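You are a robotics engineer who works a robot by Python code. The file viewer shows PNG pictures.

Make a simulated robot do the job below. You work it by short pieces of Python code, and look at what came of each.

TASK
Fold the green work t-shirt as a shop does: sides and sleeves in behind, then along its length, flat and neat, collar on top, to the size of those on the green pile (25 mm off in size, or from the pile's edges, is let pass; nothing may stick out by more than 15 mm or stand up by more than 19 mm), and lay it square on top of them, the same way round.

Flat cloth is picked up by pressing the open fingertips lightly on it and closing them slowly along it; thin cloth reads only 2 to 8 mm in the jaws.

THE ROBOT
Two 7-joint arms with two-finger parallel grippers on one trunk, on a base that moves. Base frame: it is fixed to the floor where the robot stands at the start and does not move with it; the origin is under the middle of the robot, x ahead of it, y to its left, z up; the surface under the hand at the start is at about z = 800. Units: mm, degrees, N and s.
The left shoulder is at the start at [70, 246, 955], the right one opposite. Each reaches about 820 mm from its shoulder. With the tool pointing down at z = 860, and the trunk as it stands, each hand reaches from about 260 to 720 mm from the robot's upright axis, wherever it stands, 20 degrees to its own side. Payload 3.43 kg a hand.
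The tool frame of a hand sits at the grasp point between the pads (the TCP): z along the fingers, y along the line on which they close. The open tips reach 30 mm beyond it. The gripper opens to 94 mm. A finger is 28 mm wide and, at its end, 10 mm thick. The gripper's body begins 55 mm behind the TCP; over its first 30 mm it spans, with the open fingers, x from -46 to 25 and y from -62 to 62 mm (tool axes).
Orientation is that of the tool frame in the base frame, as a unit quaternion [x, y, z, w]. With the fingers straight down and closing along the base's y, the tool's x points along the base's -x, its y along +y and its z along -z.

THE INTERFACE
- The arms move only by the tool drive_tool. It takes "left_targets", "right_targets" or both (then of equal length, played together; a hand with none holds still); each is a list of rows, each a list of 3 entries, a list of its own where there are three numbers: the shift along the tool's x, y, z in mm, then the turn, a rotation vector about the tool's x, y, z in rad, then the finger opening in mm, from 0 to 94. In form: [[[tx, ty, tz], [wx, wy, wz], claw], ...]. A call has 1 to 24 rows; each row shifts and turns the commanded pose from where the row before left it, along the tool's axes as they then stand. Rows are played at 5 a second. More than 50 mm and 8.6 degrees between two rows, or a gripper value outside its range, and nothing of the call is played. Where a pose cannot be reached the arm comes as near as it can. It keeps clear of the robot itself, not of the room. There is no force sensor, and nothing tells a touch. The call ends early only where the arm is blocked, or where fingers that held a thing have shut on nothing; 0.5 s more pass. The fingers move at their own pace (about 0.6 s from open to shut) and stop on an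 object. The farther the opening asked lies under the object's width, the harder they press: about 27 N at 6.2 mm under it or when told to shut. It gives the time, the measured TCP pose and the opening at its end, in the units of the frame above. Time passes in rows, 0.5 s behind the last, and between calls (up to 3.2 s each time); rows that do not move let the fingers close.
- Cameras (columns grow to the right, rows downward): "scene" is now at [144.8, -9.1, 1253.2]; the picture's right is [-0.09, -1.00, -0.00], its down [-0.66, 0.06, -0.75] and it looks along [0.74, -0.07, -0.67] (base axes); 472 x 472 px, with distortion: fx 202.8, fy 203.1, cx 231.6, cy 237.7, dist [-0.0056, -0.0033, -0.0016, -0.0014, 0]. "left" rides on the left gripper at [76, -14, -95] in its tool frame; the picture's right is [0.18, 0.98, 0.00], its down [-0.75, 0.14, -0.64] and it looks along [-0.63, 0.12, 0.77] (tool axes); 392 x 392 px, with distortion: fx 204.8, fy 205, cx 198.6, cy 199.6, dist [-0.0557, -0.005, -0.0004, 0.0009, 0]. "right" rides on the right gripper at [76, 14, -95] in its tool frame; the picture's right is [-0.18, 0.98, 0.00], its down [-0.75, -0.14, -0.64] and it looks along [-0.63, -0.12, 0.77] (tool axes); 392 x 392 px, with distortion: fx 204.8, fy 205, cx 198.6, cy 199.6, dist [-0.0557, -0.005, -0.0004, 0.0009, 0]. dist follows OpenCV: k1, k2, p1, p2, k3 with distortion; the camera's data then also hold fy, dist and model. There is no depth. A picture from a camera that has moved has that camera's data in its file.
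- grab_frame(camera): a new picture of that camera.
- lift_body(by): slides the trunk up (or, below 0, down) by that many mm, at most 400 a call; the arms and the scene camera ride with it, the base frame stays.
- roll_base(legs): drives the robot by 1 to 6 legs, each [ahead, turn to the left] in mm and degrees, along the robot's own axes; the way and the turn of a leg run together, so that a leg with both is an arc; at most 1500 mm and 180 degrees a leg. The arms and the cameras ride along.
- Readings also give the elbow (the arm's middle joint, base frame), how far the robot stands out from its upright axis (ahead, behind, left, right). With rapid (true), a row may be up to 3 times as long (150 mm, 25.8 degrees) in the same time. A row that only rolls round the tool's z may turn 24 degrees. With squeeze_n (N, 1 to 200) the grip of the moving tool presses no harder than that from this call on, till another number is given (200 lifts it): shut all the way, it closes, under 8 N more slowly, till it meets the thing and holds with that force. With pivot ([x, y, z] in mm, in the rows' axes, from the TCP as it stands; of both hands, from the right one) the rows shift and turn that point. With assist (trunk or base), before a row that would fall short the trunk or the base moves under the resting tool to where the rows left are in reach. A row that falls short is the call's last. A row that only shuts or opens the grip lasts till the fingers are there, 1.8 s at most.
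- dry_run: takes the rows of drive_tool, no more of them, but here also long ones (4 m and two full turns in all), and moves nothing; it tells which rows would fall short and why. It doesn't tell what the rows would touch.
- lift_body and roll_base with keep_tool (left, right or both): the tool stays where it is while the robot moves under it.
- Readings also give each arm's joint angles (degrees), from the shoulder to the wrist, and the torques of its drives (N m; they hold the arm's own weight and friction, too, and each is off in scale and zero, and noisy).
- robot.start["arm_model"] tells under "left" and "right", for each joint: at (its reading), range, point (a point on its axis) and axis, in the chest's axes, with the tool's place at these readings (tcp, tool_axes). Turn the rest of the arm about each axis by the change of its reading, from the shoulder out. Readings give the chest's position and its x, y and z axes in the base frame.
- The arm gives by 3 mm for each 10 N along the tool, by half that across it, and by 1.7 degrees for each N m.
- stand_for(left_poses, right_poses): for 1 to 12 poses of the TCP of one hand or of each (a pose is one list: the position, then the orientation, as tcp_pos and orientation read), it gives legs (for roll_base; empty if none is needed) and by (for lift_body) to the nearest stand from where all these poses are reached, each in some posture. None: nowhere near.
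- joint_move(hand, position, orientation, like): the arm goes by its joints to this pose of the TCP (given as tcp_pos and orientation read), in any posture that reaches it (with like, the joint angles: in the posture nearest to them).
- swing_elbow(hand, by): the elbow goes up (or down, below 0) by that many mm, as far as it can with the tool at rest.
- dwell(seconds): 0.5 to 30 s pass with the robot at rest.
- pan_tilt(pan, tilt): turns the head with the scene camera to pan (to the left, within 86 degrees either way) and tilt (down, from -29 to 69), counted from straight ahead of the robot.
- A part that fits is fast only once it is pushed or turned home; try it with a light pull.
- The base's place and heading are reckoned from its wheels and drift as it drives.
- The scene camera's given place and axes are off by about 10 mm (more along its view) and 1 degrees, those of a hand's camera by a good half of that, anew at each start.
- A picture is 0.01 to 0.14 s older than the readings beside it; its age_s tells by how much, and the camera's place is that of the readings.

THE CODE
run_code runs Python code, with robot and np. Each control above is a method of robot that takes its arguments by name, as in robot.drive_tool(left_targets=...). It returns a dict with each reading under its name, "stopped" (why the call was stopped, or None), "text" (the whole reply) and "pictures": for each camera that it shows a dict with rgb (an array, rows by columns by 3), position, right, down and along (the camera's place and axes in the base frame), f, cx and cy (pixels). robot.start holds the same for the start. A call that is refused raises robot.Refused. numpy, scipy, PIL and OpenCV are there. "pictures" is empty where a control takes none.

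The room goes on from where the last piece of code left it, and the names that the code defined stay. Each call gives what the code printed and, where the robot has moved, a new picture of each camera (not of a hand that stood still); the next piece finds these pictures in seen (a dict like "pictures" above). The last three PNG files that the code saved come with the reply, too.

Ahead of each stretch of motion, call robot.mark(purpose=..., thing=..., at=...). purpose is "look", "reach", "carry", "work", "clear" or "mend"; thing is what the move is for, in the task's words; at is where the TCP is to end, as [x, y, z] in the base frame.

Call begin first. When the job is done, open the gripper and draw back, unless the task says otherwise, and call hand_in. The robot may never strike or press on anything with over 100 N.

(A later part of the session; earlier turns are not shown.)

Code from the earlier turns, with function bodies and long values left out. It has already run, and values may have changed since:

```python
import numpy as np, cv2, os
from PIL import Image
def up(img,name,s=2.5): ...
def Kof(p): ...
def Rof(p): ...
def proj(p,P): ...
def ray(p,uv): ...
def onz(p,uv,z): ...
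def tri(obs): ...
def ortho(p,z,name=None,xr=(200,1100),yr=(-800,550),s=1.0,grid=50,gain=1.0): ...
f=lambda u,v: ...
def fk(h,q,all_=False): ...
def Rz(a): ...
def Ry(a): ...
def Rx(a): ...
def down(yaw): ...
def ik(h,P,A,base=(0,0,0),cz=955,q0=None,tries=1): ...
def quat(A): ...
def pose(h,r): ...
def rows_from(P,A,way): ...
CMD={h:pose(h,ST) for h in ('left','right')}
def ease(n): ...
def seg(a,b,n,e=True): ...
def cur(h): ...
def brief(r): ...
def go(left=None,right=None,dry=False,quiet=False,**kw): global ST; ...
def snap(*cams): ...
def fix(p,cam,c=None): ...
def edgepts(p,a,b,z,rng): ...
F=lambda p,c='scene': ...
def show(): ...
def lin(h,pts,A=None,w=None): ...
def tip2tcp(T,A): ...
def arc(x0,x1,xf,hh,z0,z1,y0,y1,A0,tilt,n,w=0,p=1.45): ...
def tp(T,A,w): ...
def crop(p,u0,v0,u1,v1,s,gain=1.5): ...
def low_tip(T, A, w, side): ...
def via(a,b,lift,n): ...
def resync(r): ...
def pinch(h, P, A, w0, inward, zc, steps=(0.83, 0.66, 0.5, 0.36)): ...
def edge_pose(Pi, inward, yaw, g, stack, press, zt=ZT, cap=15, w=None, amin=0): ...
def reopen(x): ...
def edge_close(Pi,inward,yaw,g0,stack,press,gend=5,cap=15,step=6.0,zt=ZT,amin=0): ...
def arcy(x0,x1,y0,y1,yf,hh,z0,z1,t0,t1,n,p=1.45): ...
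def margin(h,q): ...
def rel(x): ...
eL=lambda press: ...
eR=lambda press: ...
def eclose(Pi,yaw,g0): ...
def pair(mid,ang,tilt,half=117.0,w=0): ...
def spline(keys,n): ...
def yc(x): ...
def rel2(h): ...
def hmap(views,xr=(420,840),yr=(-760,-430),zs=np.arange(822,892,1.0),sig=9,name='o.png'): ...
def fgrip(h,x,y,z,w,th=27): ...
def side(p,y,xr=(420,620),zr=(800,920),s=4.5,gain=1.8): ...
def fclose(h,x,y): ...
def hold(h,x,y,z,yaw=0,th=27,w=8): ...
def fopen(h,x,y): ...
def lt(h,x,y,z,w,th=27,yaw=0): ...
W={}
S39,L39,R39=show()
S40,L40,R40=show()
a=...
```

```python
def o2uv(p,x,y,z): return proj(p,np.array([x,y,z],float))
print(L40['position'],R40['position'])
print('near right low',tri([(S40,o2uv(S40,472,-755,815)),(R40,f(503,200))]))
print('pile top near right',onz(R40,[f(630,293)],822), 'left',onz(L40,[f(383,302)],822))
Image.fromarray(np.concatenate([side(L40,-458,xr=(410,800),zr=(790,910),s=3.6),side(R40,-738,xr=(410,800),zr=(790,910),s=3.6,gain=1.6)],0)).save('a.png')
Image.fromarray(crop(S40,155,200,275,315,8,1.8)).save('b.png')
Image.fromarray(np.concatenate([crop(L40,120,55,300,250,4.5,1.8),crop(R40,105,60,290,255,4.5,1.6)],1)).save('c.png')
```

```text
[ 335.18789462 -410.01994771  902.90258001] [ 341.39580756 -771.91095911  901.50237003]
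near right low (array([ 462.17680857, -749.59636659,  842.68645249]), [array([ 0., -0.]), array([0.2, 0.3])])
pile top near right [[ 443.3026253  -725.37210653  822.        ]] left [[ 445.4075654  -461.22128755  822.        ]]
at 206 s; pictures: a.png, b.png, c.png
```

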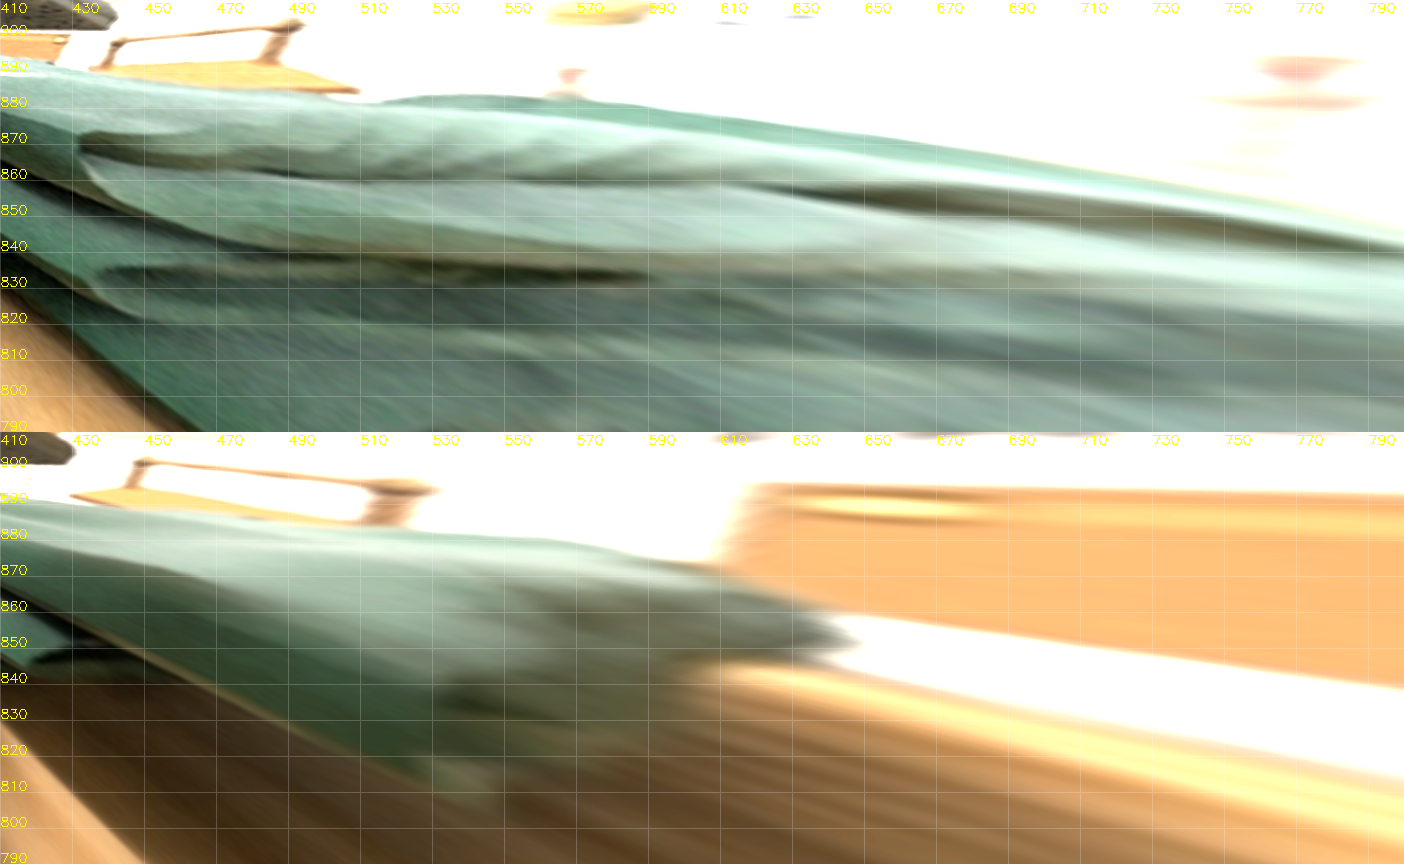

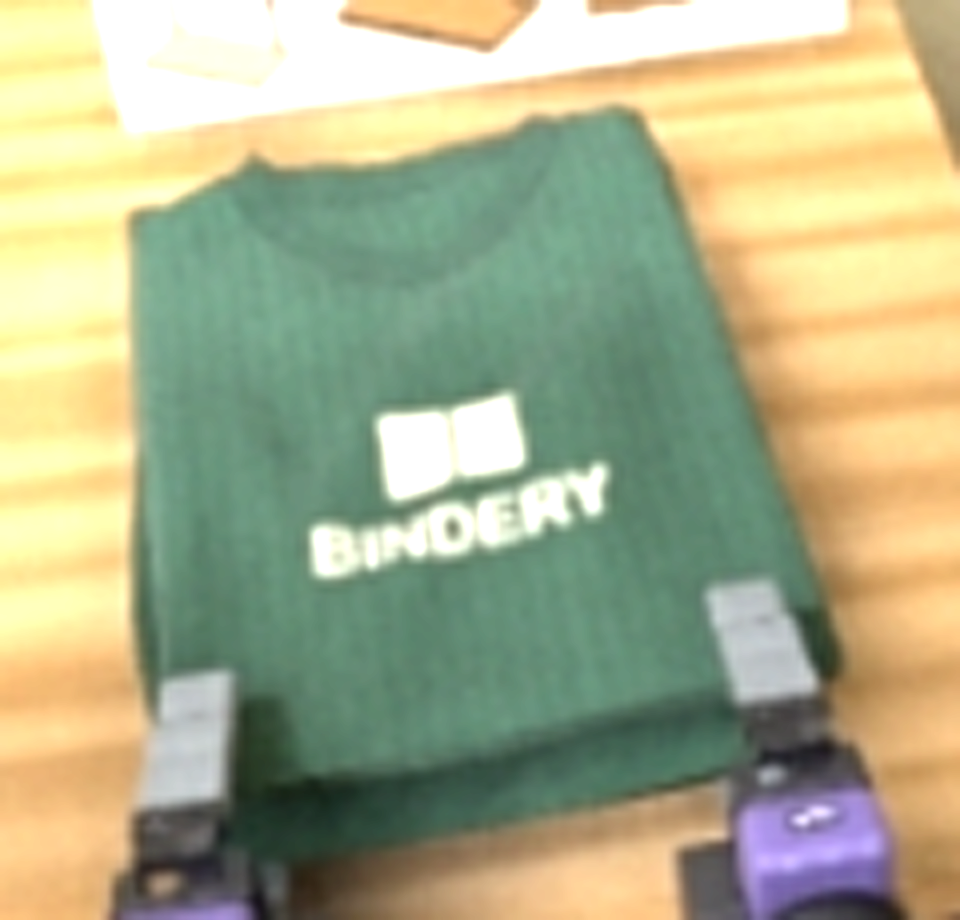

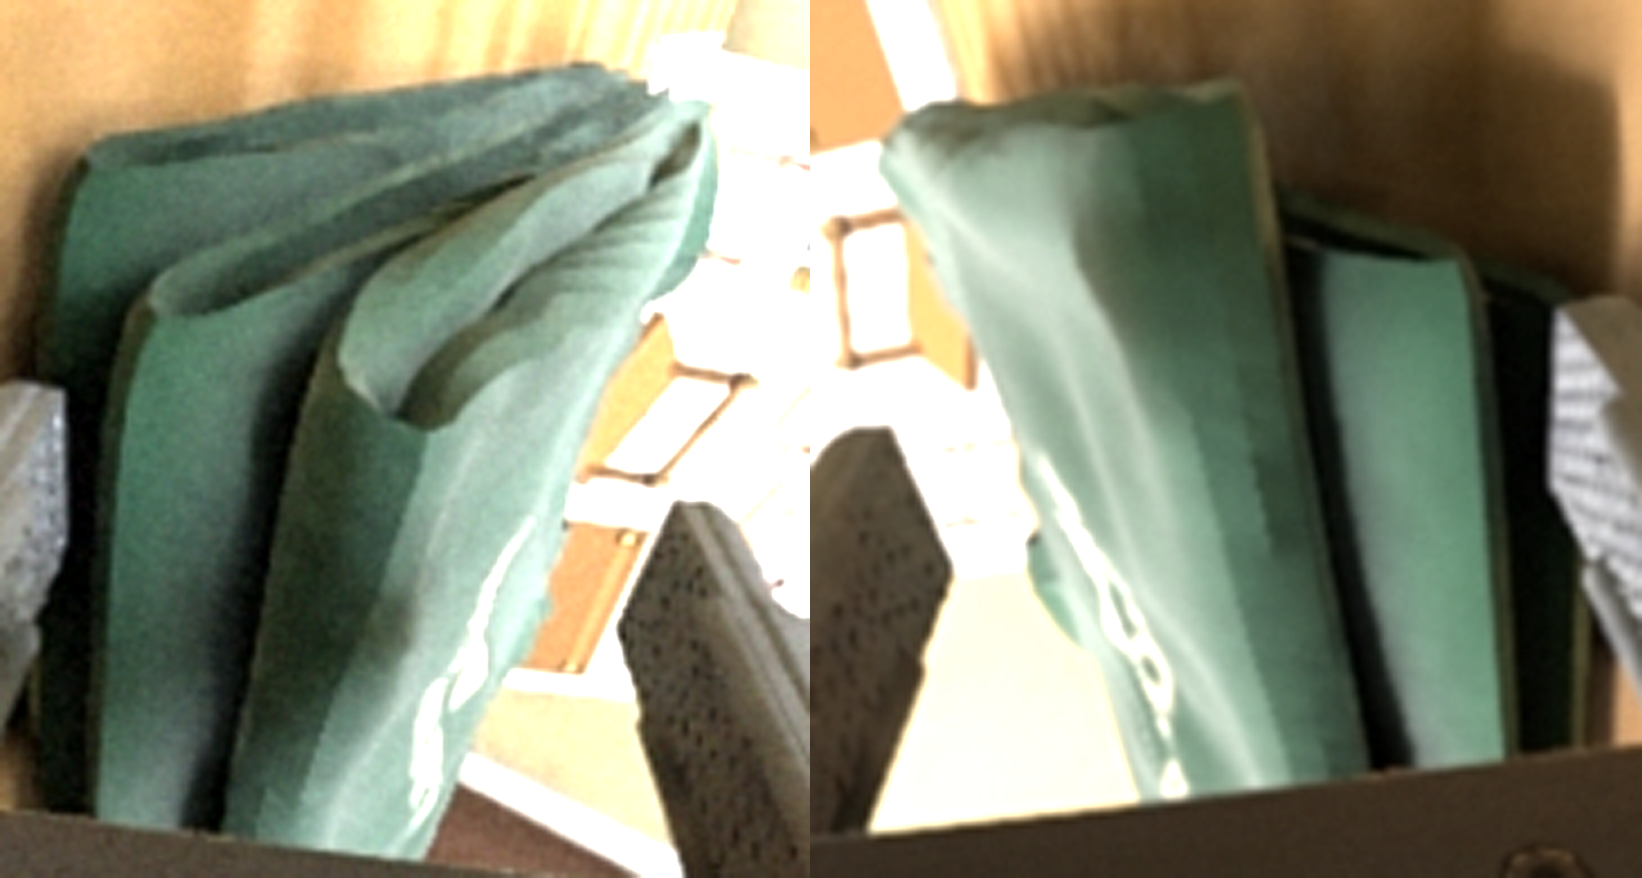

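```python
def vp(h,x,y,zt,w,tilt=0,yaw=0):
    A=Rz(yaw)@Ry(-tilt)@down(-90 if h=='left' else 90)
    return (np.array([x,y,zt],float)-30*A[:,2],A,w)
from scipy.interpolate import PchipInterpolator as PC
def path(h,keys,n):
    # keys: (t,x,y,z of TCP,tilt,yaw,w)
    k=np.array(keys,float); g=PC(k[:,0],k[:,1:]); out=[]
    for t in np.linspace(k[0,0],k[-1,0],n+1)[1:]:
        x,y,z,ti,ya,w=g(t); out.append((np.array([x,y,z]),Rz(ya)@Ry(-ti)@down(-90 if h=='left' else 90),float(w)))
    return out
W={}
for h,y1 in (('left',-486),('right',-712)):
    P=CMD[h][0]; x1=503 if h=='left' else 508
    W[h]=path(h,[(0,*P,63,0,94),(1,P[0]-8,P[1],P[2]+8,59,0,92),(3,P[0]-3,P[1],912,43,0,80),(6,465,y1,935,19,0,60),(9,x1,y1,922,0,0,50),(11,x1,y1,895,0,0,50),(13,x1,y1,879,0,0,50),(14,x1,y1,876,0,0,50)],14)
for P,A,w in W['left']:
    print([np.round((P+30*A[:,2]+s*(w/2+e)*A[:,1])[[0,2]]).tolist() for s,e in ((-1,0),(-1,10),(1,0),(1,10))])
go(W['left'],W['right'],dry=True)
```

```text
[[423.0, 824.0], [417.0, 816.0], [470.0, 903.0], [475.0, 912.0]]
[[419.0, 843.0], [413.0, 835.0], [473.0, 911.0], [479.0, 919.0]]
[[417.0, 863.0], [409.0, 856.0], [475.0, 917.0], [483.0, 924.0]]
[[422.0, 877.0], [414.0, 872.0], [482.0, 919.0], [490.0, 925.0]]
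[[434.0, 890.0], [425.0, 885.0], [493.0, 919.0], [502.0, 924.0]]
[[446.0, 897.0], [437.0, 894.0], [503.0, 916.0], [513.0, 920.0]]
[[459.0, 898.0], [449.0, 897.0], [513.0, 909.0], [523.0, 911.0]]
[[472.0, 897.0], [462.0, 896.0], [524.0, 900.0], [534.0, 901.0]]
[[478.0, 892.0], [468.0, 892.0], [528.0, 892.0], [538.0, 892.0]]
[[478.0, 879.0], [468.0, 879.0], [528.0, 879.0], [538.0, 879.0]]
[[478.0, 865.0], [468.0, 865.0], [528.0, 865.0], [538.0, 865.0]]
[[478.0, 856.0], [468.0, 856.0], [528.0, 856.0], [538.0, 856.0]]
[[478.0, 849.0], [468.0, 849.0], [528.0, 849.0], [538.0, 849.0]]
[[478.0, 846.0], [468.0, 846.0], [528.0, 846.0], [538.0, 846.0]]
DRY: every row is in reach
at 206 s; pictures: scene
```

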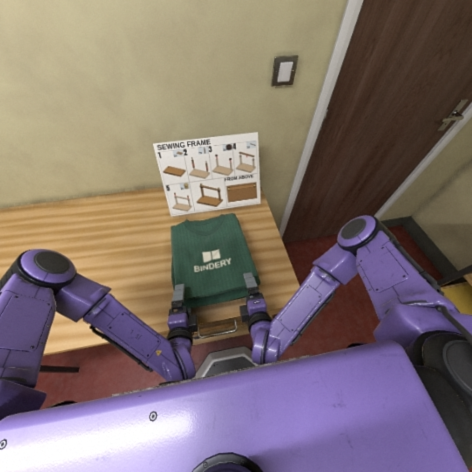

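```python
W={}
for h,y1 in (('left',-486),('right',-712)):
    P=CMD[h][0]; x1=503 if h=='left' else 508
    W[h]=path(h,[(0,*P,63,0,94),(1,P[0]-8,P[1],P[2]+8,59,0,92),(3,P[0]-3,P[1],912,43,0,80),(6,465,y1,935,19,0,60),(9,x1,y1,922,0,0,50),(11,x1,y1,895,0,0,50),(13,x1,y1,879,0,0,50),(14,x1,y1,876,0,0,50)],16)
robot.mark(purpose='mend',thing='green work t-shirt',at=[505,-599,876])
go(W['left'],W['right'])
S41,L41,R41=show()
Image.fromarray(ortho(S41,848,None,xr=(380,880),yr=(-780,-410),s=1.8,gain=1.7)).save('s.png')
```

```text
t 209.9 stopped None base [94.7, -598.5, 0.3] chest [94.9, -598.3, 1241.2]
left [ 503.1 -486.8  879.6] err [ 0.1 -0.8  3.6] [-0.2  0.1  0.2] w 49.2 q [100.4, 29.4, 49.2, 111.1, -77.2, -62.5, 6.5] tq [11.52, -1.05, 4.68, 0.35, -0.18, 0.05, 0.0] el [427.0, -228.0, 1270.0]
right [ 507.1 -711.1  879. ] err [-0.9  0.9  3. ] [ 0.2 -0.  -0.2] w 49.0 q [92.3, 35.0, 58.1, 110.8, -79.9, -71.5, 7.9] tq [12.93, -0.23, 4.08, 0.2, 0.1, -0.06, 0.25] el [419.0, -989.0, 1236.0]
at 212 s; pictures: scene, right, left, l.png, r.png, s.png
```

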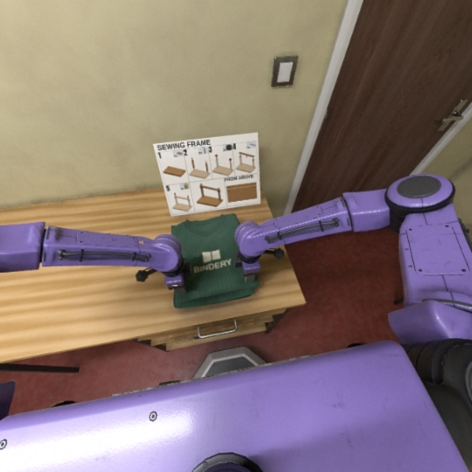

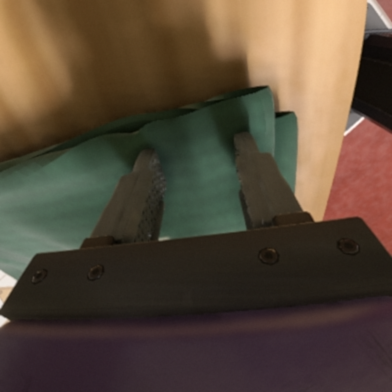

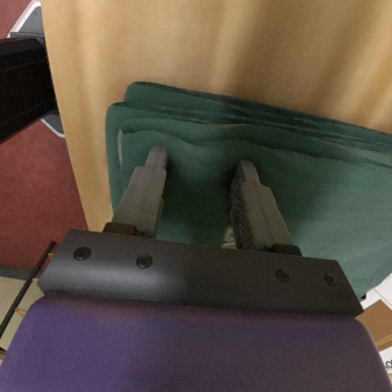

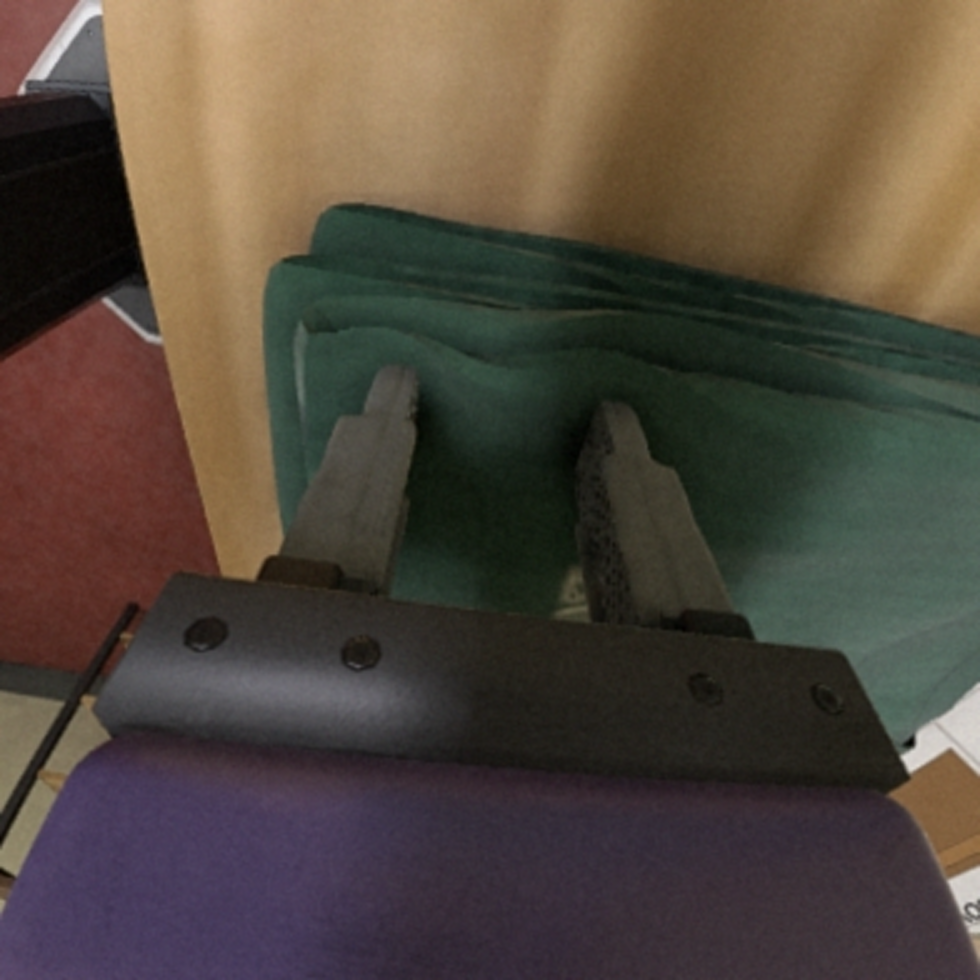

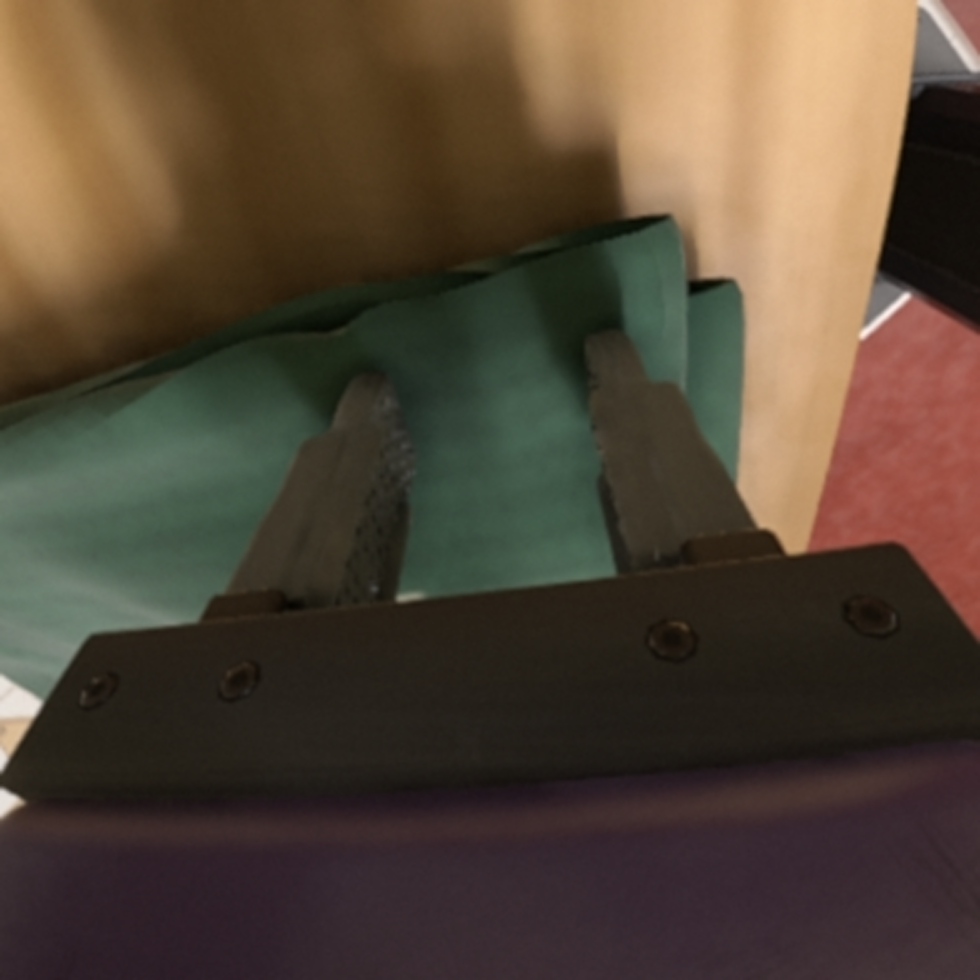

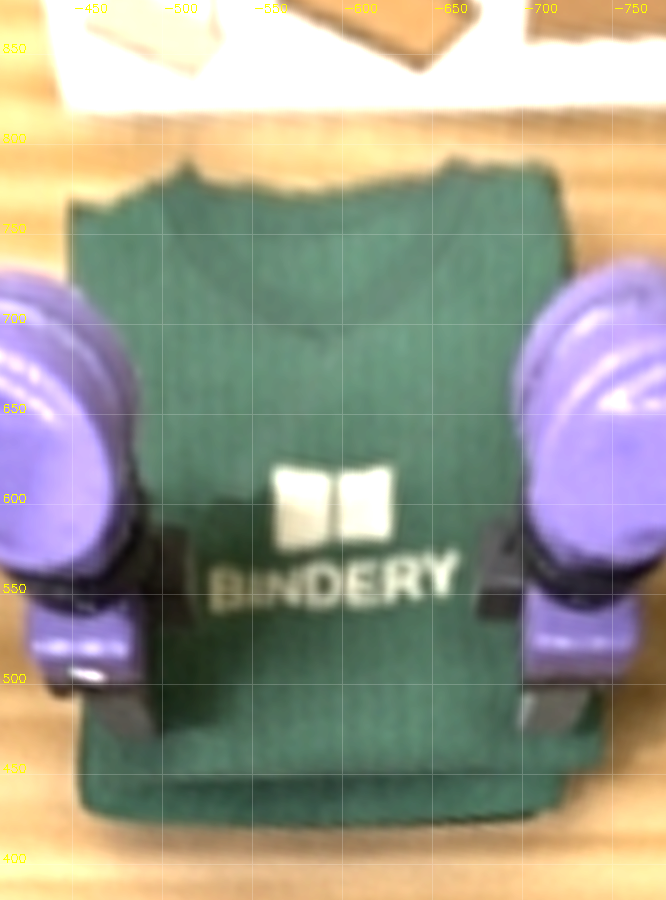

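```python
robot.mark(purpose='mend',thing='green work t-shirt',at=[494,-582,877])
W={}
for h,d in (('left',(-11,17,1.0)),('right',(-12,17,0.6))):
    a=cur(h); W[h]=seg(a,(a[0]+np.array(d),a[1],50),5)
go(W['left'],W['right'])
S42,L42,R42=show()
Image.fromarray(np.concatenate([ortho(S42,848,None,xr=(380,880),yr=(-780,-410),s=1.8,gain=1.7),ortho(L42,806,None,xr=(380,880),yr=(-560,-400),s=1.8,gain=1.9,grid=20),ortho(R42,822,None,xr=(380,880),yr=(-790,-630),s=1.8,gain=2.2,grid=20)],1)).save('s.png')
```

```text
t 213.3 stopped None base [94.7, -598.5, 0.3] chest [95.8, -598.9, 1241.0]
left [ 493.2 -471.3  879.9] err [ 1.2 -2.3  2.9] [-0.3 -0.   0.2] w 49.2 q [101.8, 32.6, 47.3, 114.6, -79.5, -61.5, 6.7] tq [10.96, -0.52, 3.92, 0.3, 0.15, -0.4, -0.08] el [419.0, -213.0, 1274.0]
right [ 496.5 -695.8  879.1] err [ 0.5 -0.8  2.5] [-0.  -0.2 -0.2] w 48.8 q [92.7, 32.3, 57.8, 111.8, -80.5, -71.5, 11.7] tq [13.17, -1.66, 5.14, 0.94, 0.35, 0.38, 0.27] el [426.0, -977.0, 1237.0]
at 215 s; pictures: scene, right, left, l.png, r.png, s.png
```

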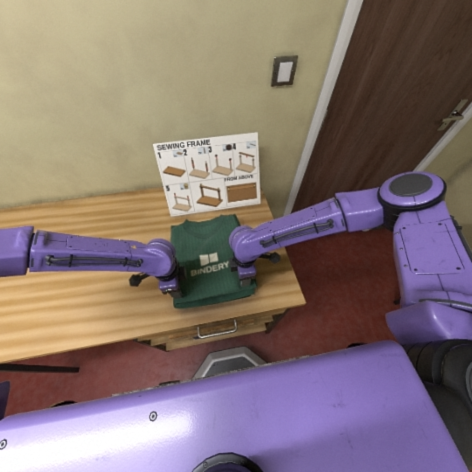

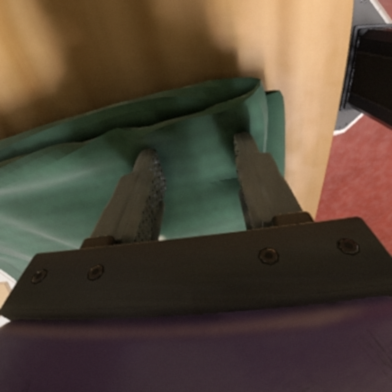

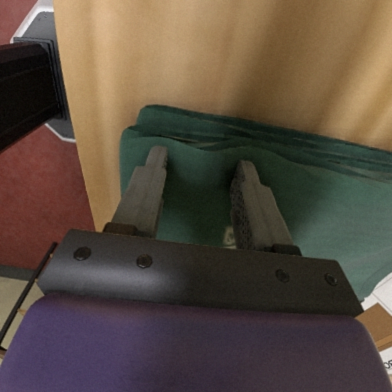

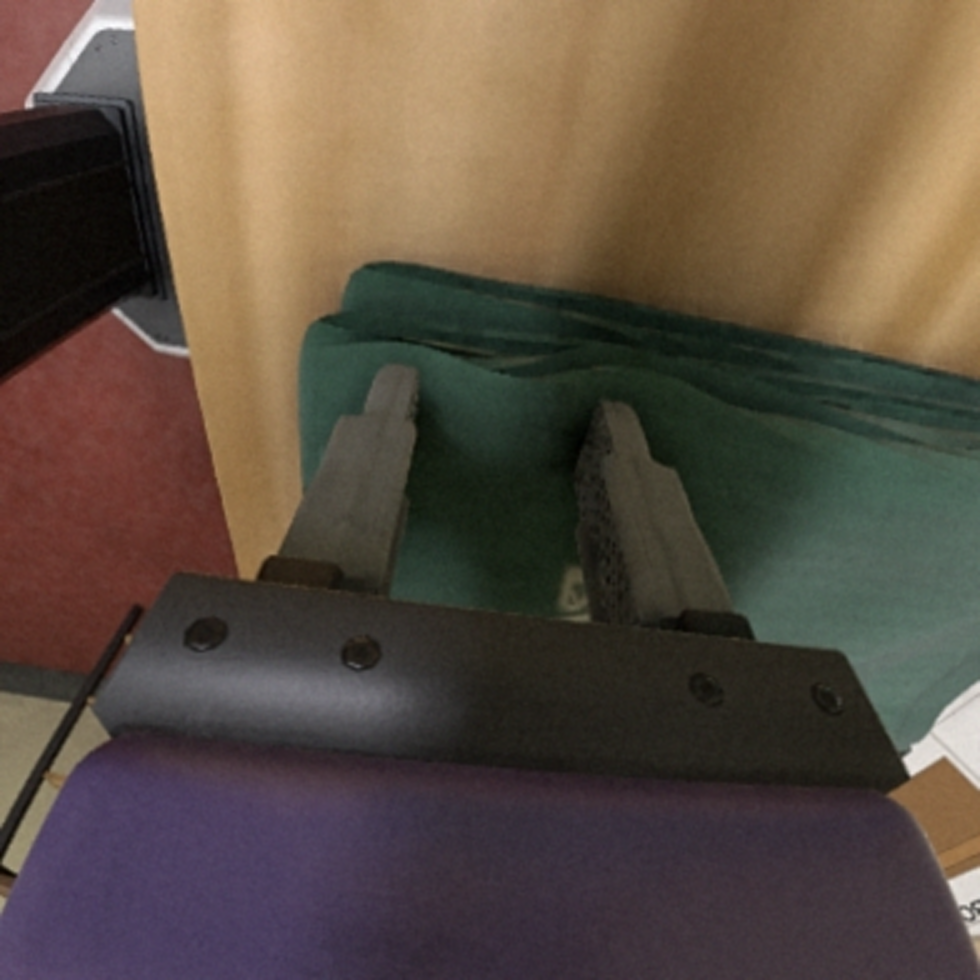

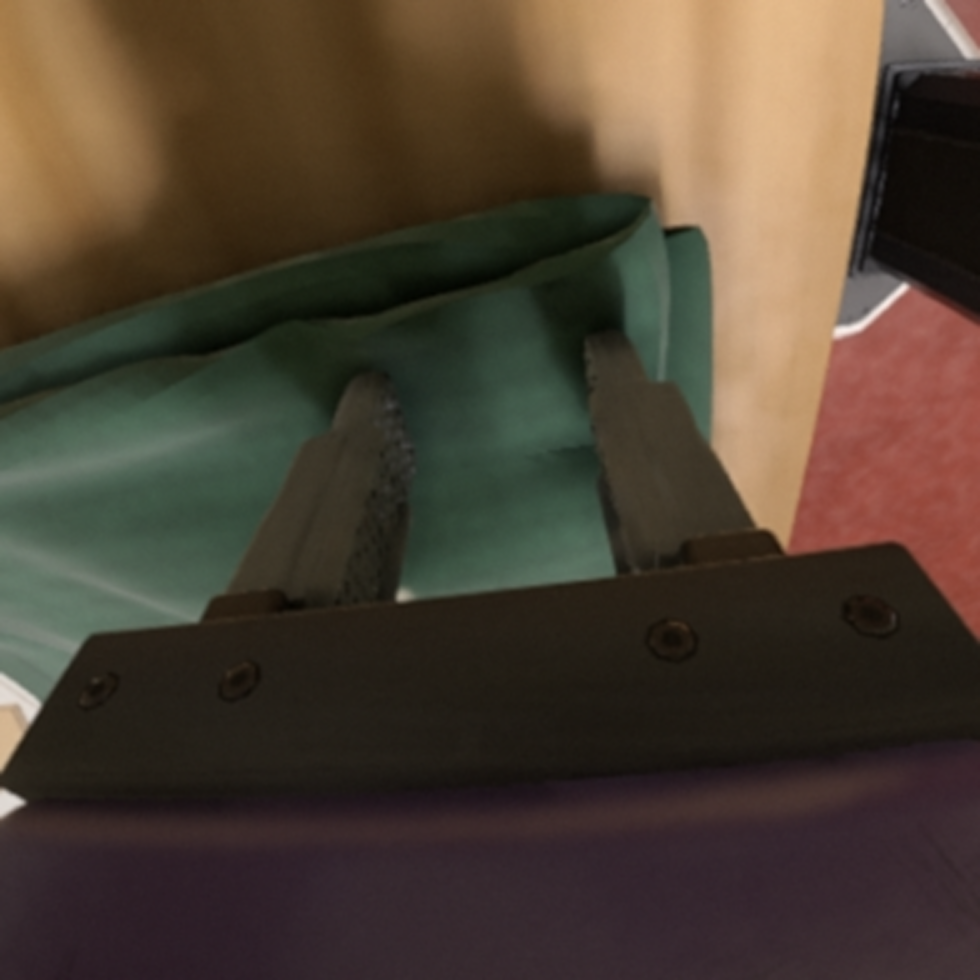

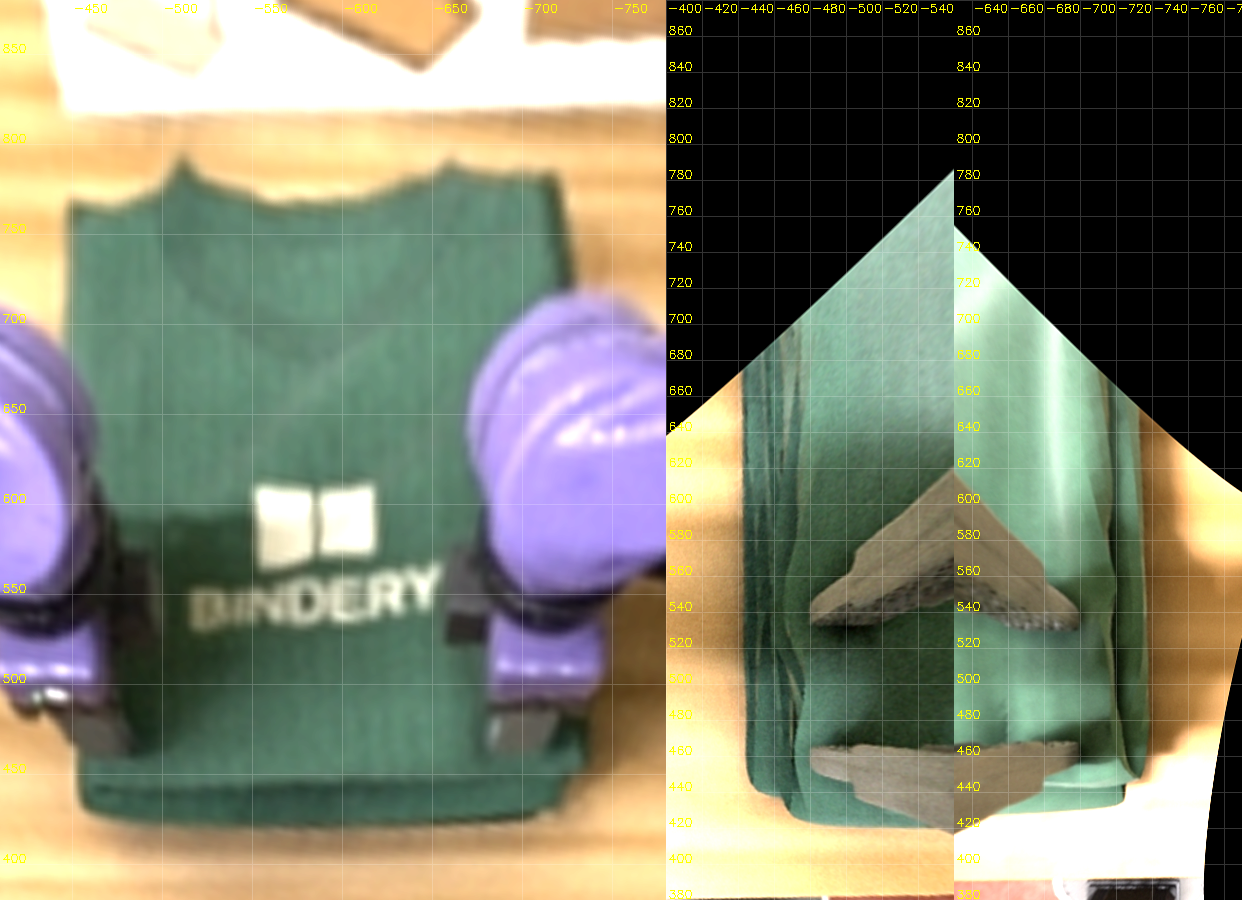

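```python
print('R top',onz(R42,[f(620,238),f(520,277),f(400,312),f(300,322),f(190,358),f(50,392)],850).round(0).tolist())
print('R bot',onz(R42,[f(650,198),f(560,198),f(400,232),f(250,275),f(100,315),f(5,348)],842).round(0).tolist())
print('R41 top',onz(R41,[f(665,220),f(520,268),f(400,300),f(300,335),f(190,368),f(50,400)],850).round(0).tolist())
print('R41 bot',onz(R41,[f(665,216),f(560,235),f(400,278),f(300,295),f(150,355),f(5,403)],842).round(0).tolist())
print('pile R',onz(R42,[f(700,228)],822).round(0),onz(R41,[f(735,282)],822).round(0))
print('L top',onz(L42,[f(320,352),f(400,342),f(520,377),f(620,367),f(750,412),f(900,445)],850).round(0).tolist())
print('L41 top',onz(L41,[f(305,335),f(380,327),f(490,360),f(600,350),f(750,380),f(900,412)],850).round(0).tolist())
print('L41 bot',onz(L41,[f(305,320),f(400,298),f(490,310),f(600,312),f(750,343),f(900,378)],842).round(0).tolist())
print('pile L',onz(L42,[f(362,268)],808).round(0),onz(L41,[f(330,208)],808).round(0),onz(L42,[f(312,322)],824).round(0),onz(L41,[f(275,262)],824).round(0))
Image.fromarray(np.concatenate([crop(L41,95,70,392,200,5,2.2),crop(L42,95,90,392,220,5,2.2)],0)).save('a.png')
Image.fromarray(np.concatenate([ortho(p,846,None,xr=(410,690),yr=(-780,-640),s=3.4,gain=2.0,grid=10) for p in (R41,R42)],1)).save('b.png')
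Image.fromarray(np.concatenate([ortho(p,846,None,xr=(410,690),yr=(-540,-410),s=3.4,gain=2.2,grid=10) for p in (L41,L42)],1)).save('c.png')
```

```text
R top [[461.0, -732.0, 850.0], [484.0, -728.0, 850.0], [513.0, -725.0, 850.0], [538.0, -727.0, 850.0], [570.0, -724.0, 850.0], [616.0, -724.0, 850.0]]
R bot [[452.0, -737.0, 842.0], [472.0, -741.0, 842.0], [510.0, -741.0, 842.0], [549.0, -739.0, 842.0], [594.0, -738.0, 842.0], [629.0, -737.0, 842.0]]
R41 top [[461.0, -749.0, 850.0], [494.0, -745.0, 850.0], [523.0, -743.0, 850.0], [550.0, -740.0, 850.0], [582.0, -737.0, 850.0], [628.0, -737.0, 850.0]]
R41 bot [[459.0, -748.0, 842.0], [484.0, -748.0, 842.0], [523.0, -746.0, 842.0], [549.0, -747.0, 842.0], [597.0, -740.0, 842.0], [653.0, -737.0, 842.0]]
pile R [[ 435. -724.  822.]] [[ 434. -723.  822.]]
L top [[443.0, -458.0, 850.0], [463.0, -451.0, 850.0], [496.0, -455.0, 850.0], [522.0, -447.0, 850.0], [563.0, -453.0, 850.0], [615.0, -454.0, 850.0]]
L41 top [[449.0, -469.0, 850.0], [468.0, -463.0, 850.0], [497.0, -467.0, 850.0], [525.0, -459.0, 850.0], [568.0, -459.0, 850.0], [617.0, -459.0, 850.0]]
L41 bot [[446.0, -468.0, 842.0], [471.0, -458.0, 842.0], [495.0, -457.0, 842.0], [524.0, -452.0, 842.0], [567.0, -452.0, 842.0], [617.0, -452.0, 842.0]]
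pile L [[ 445. -448.  808.]] [[ 444. -447.  808.]] [[ 433. -461.  824.]] [[ 433. -460.  824.]]
at 215 s; pictures: a.png, b.png, c.png
```

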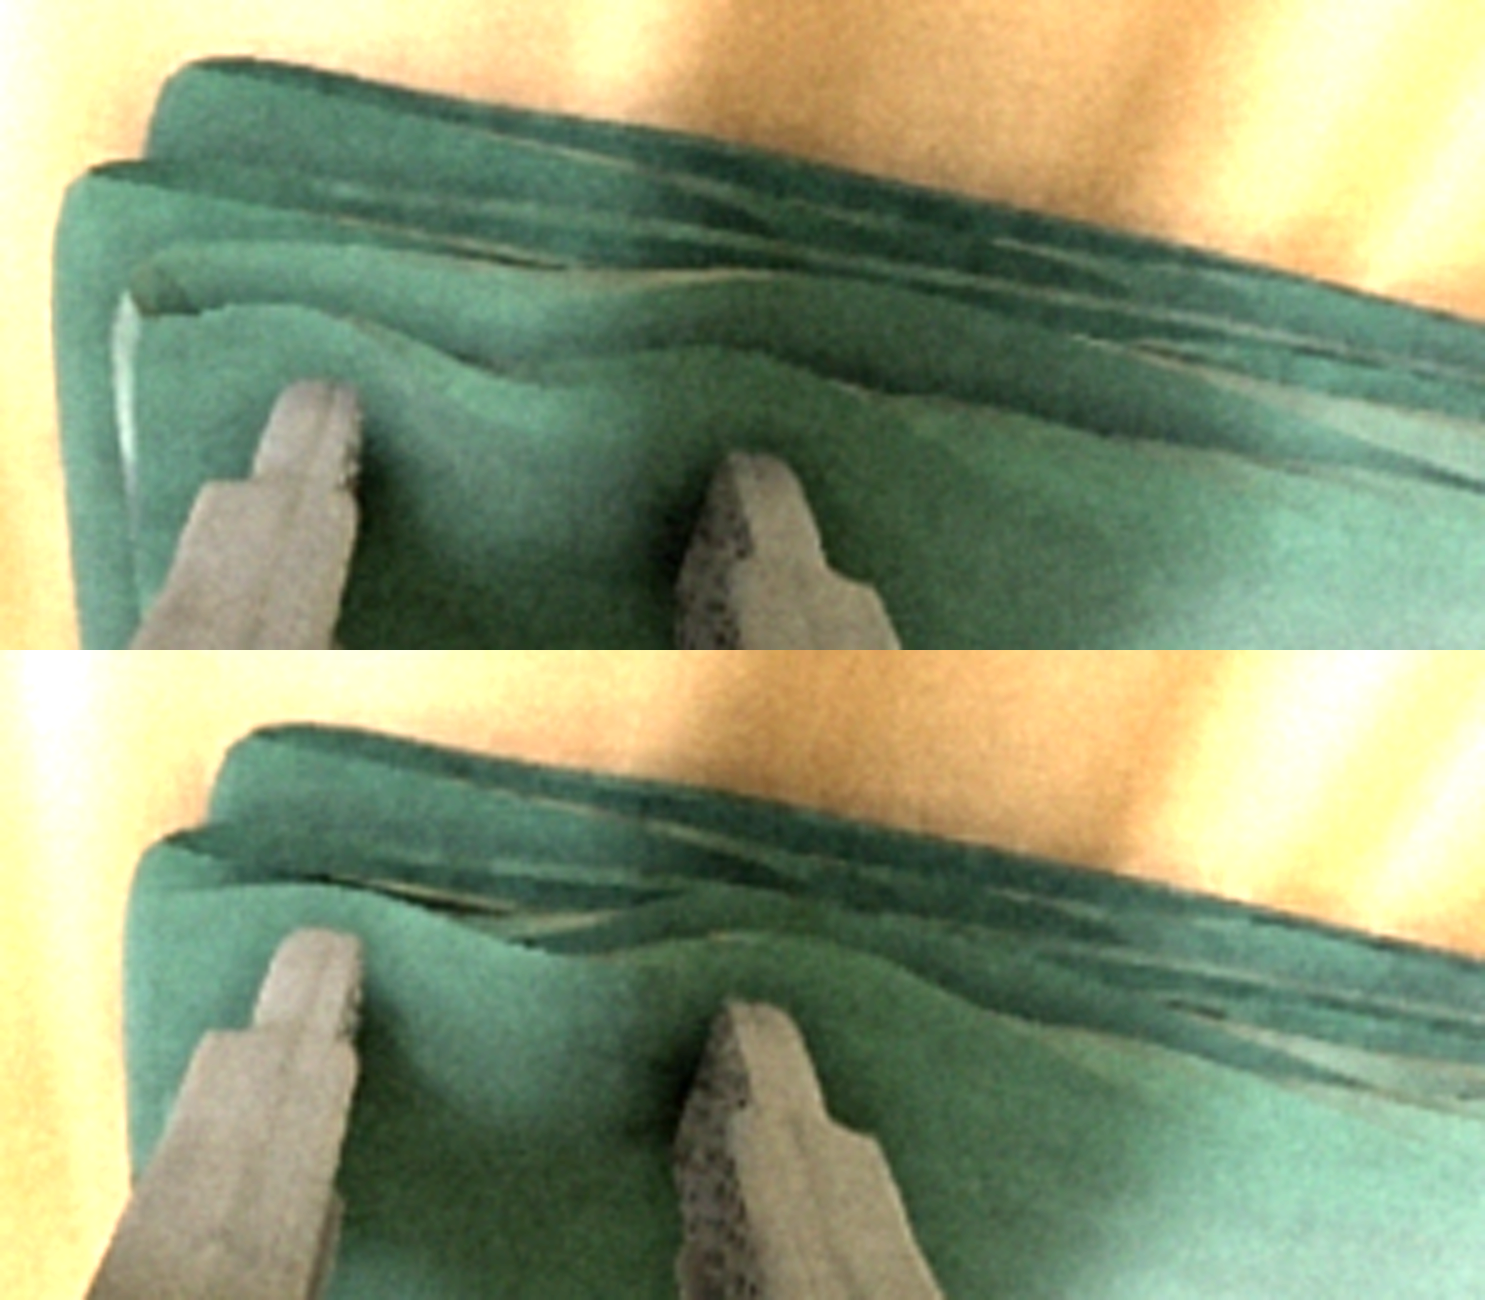

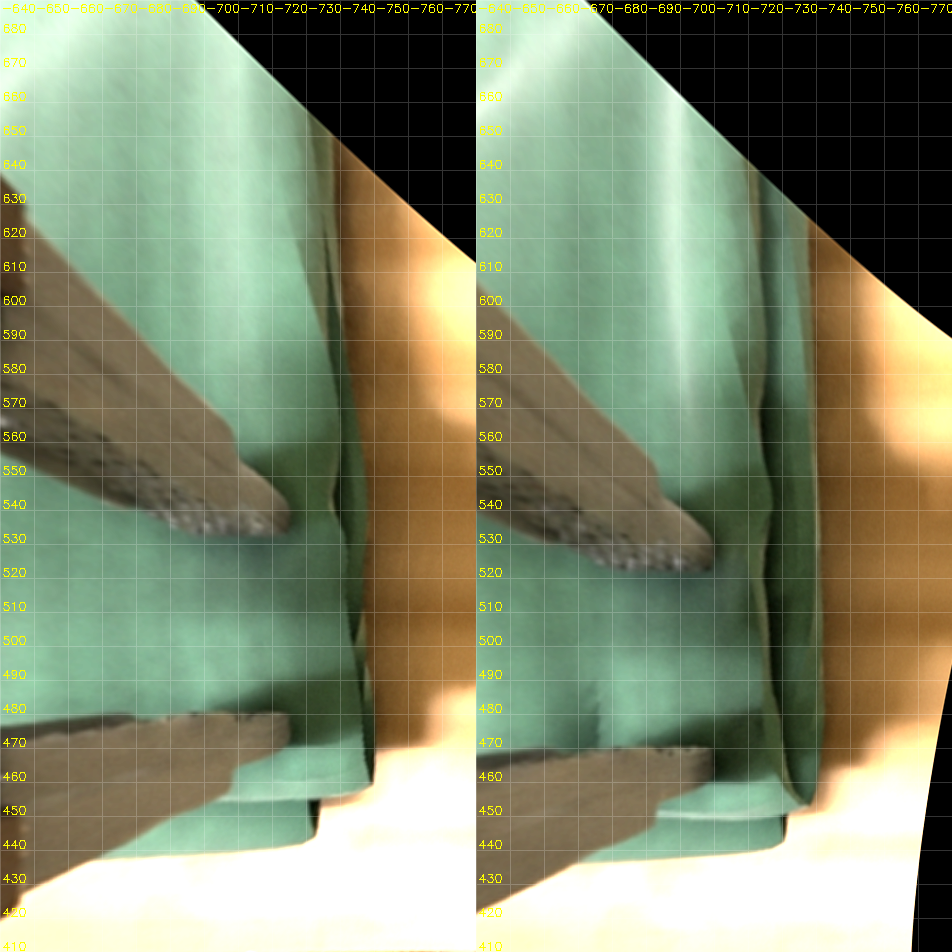

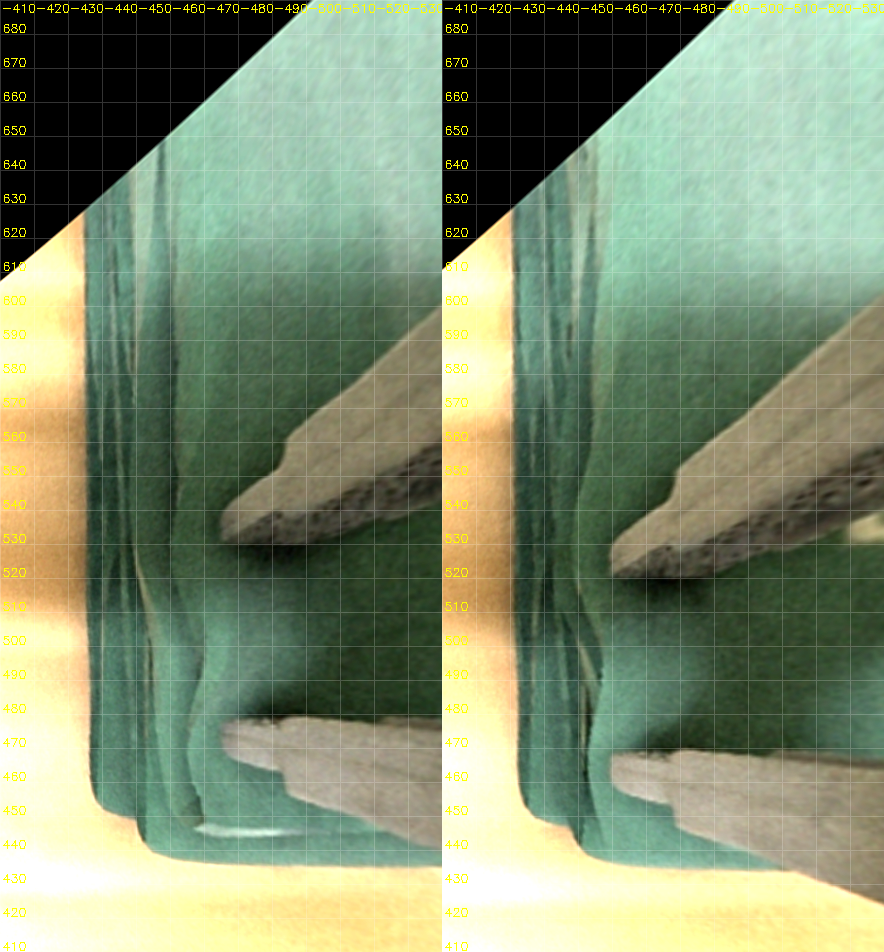

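```python
robot.mark(purpose='mend',thing='green work t-shirt',at=[492,-478,877])
a=cur('left'); b=cur('right')
l1=(a[0]+np.array([0,-2,0]),a[1],50); l2=(a[0]+np.array([0,-10.5,0]),a[1],50); l3=(l2[0]+np.array([0,0,8]),a[1],50)
r1=(b[0]+np.array([0,0,12]),b[1],50); r2=(b[0]+np.array([0,-3,40]),b[1],50)
go([a,l1]+seg(l1,l2,3),[r1]+seg(r1,r2,4,False),quiet=True)
Sa,La,Ra=[F(p,c) for p,c in zip(snap('scene','left','right'),('scene','left','right'))]
robot.mark(purpose='look',thing='green work t-shirt',at=[520,-595,1030])
l4=(l2[0]+np.array([0,2,45]),a[1],50)
go([l3,l4]+seg(l4,vp('left',520,-440,1000,94),5),seg(r2,vp('right',520,-745,1000,94),7))
S43,L43,R43=show()
H,C=hmap([L43,R43,S43],name='s.png')
```

```text
t 219.8 stopped None base [94.7, -598.5, 0.3] chest [95.8, -598.3, 1240.4]
left [ 519.9 -439.6 1031.6] err [-0.1  0.4  1.6] [-0.4 -0.1  0.2] w 94.0 q [122.1, 43.8, 52.3, 120.0, -53.7, -79.0, -2.1] tq [12.45, -3.13, 6.69, -1.94, -0.06, -0.1, -0.02] el [364.0, -167.0, 1345.0]
right [ 519.3 -745.3 1031.3] err [-0.7 -0.3  1.3] [ 0.2 -0.1 -0.1] w 93.8 q [112.0, 46.7, 63.4, 119.8, -56.1, -87.6, 4.4] tq [14.45, -1.3, 6.44, -2.52, 0.06, -0.19, 0.29] el [374.0, -1036.0, 1310.0]
at 220 s; pictures: scene, right, left, l.png, r.png, s.png
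```

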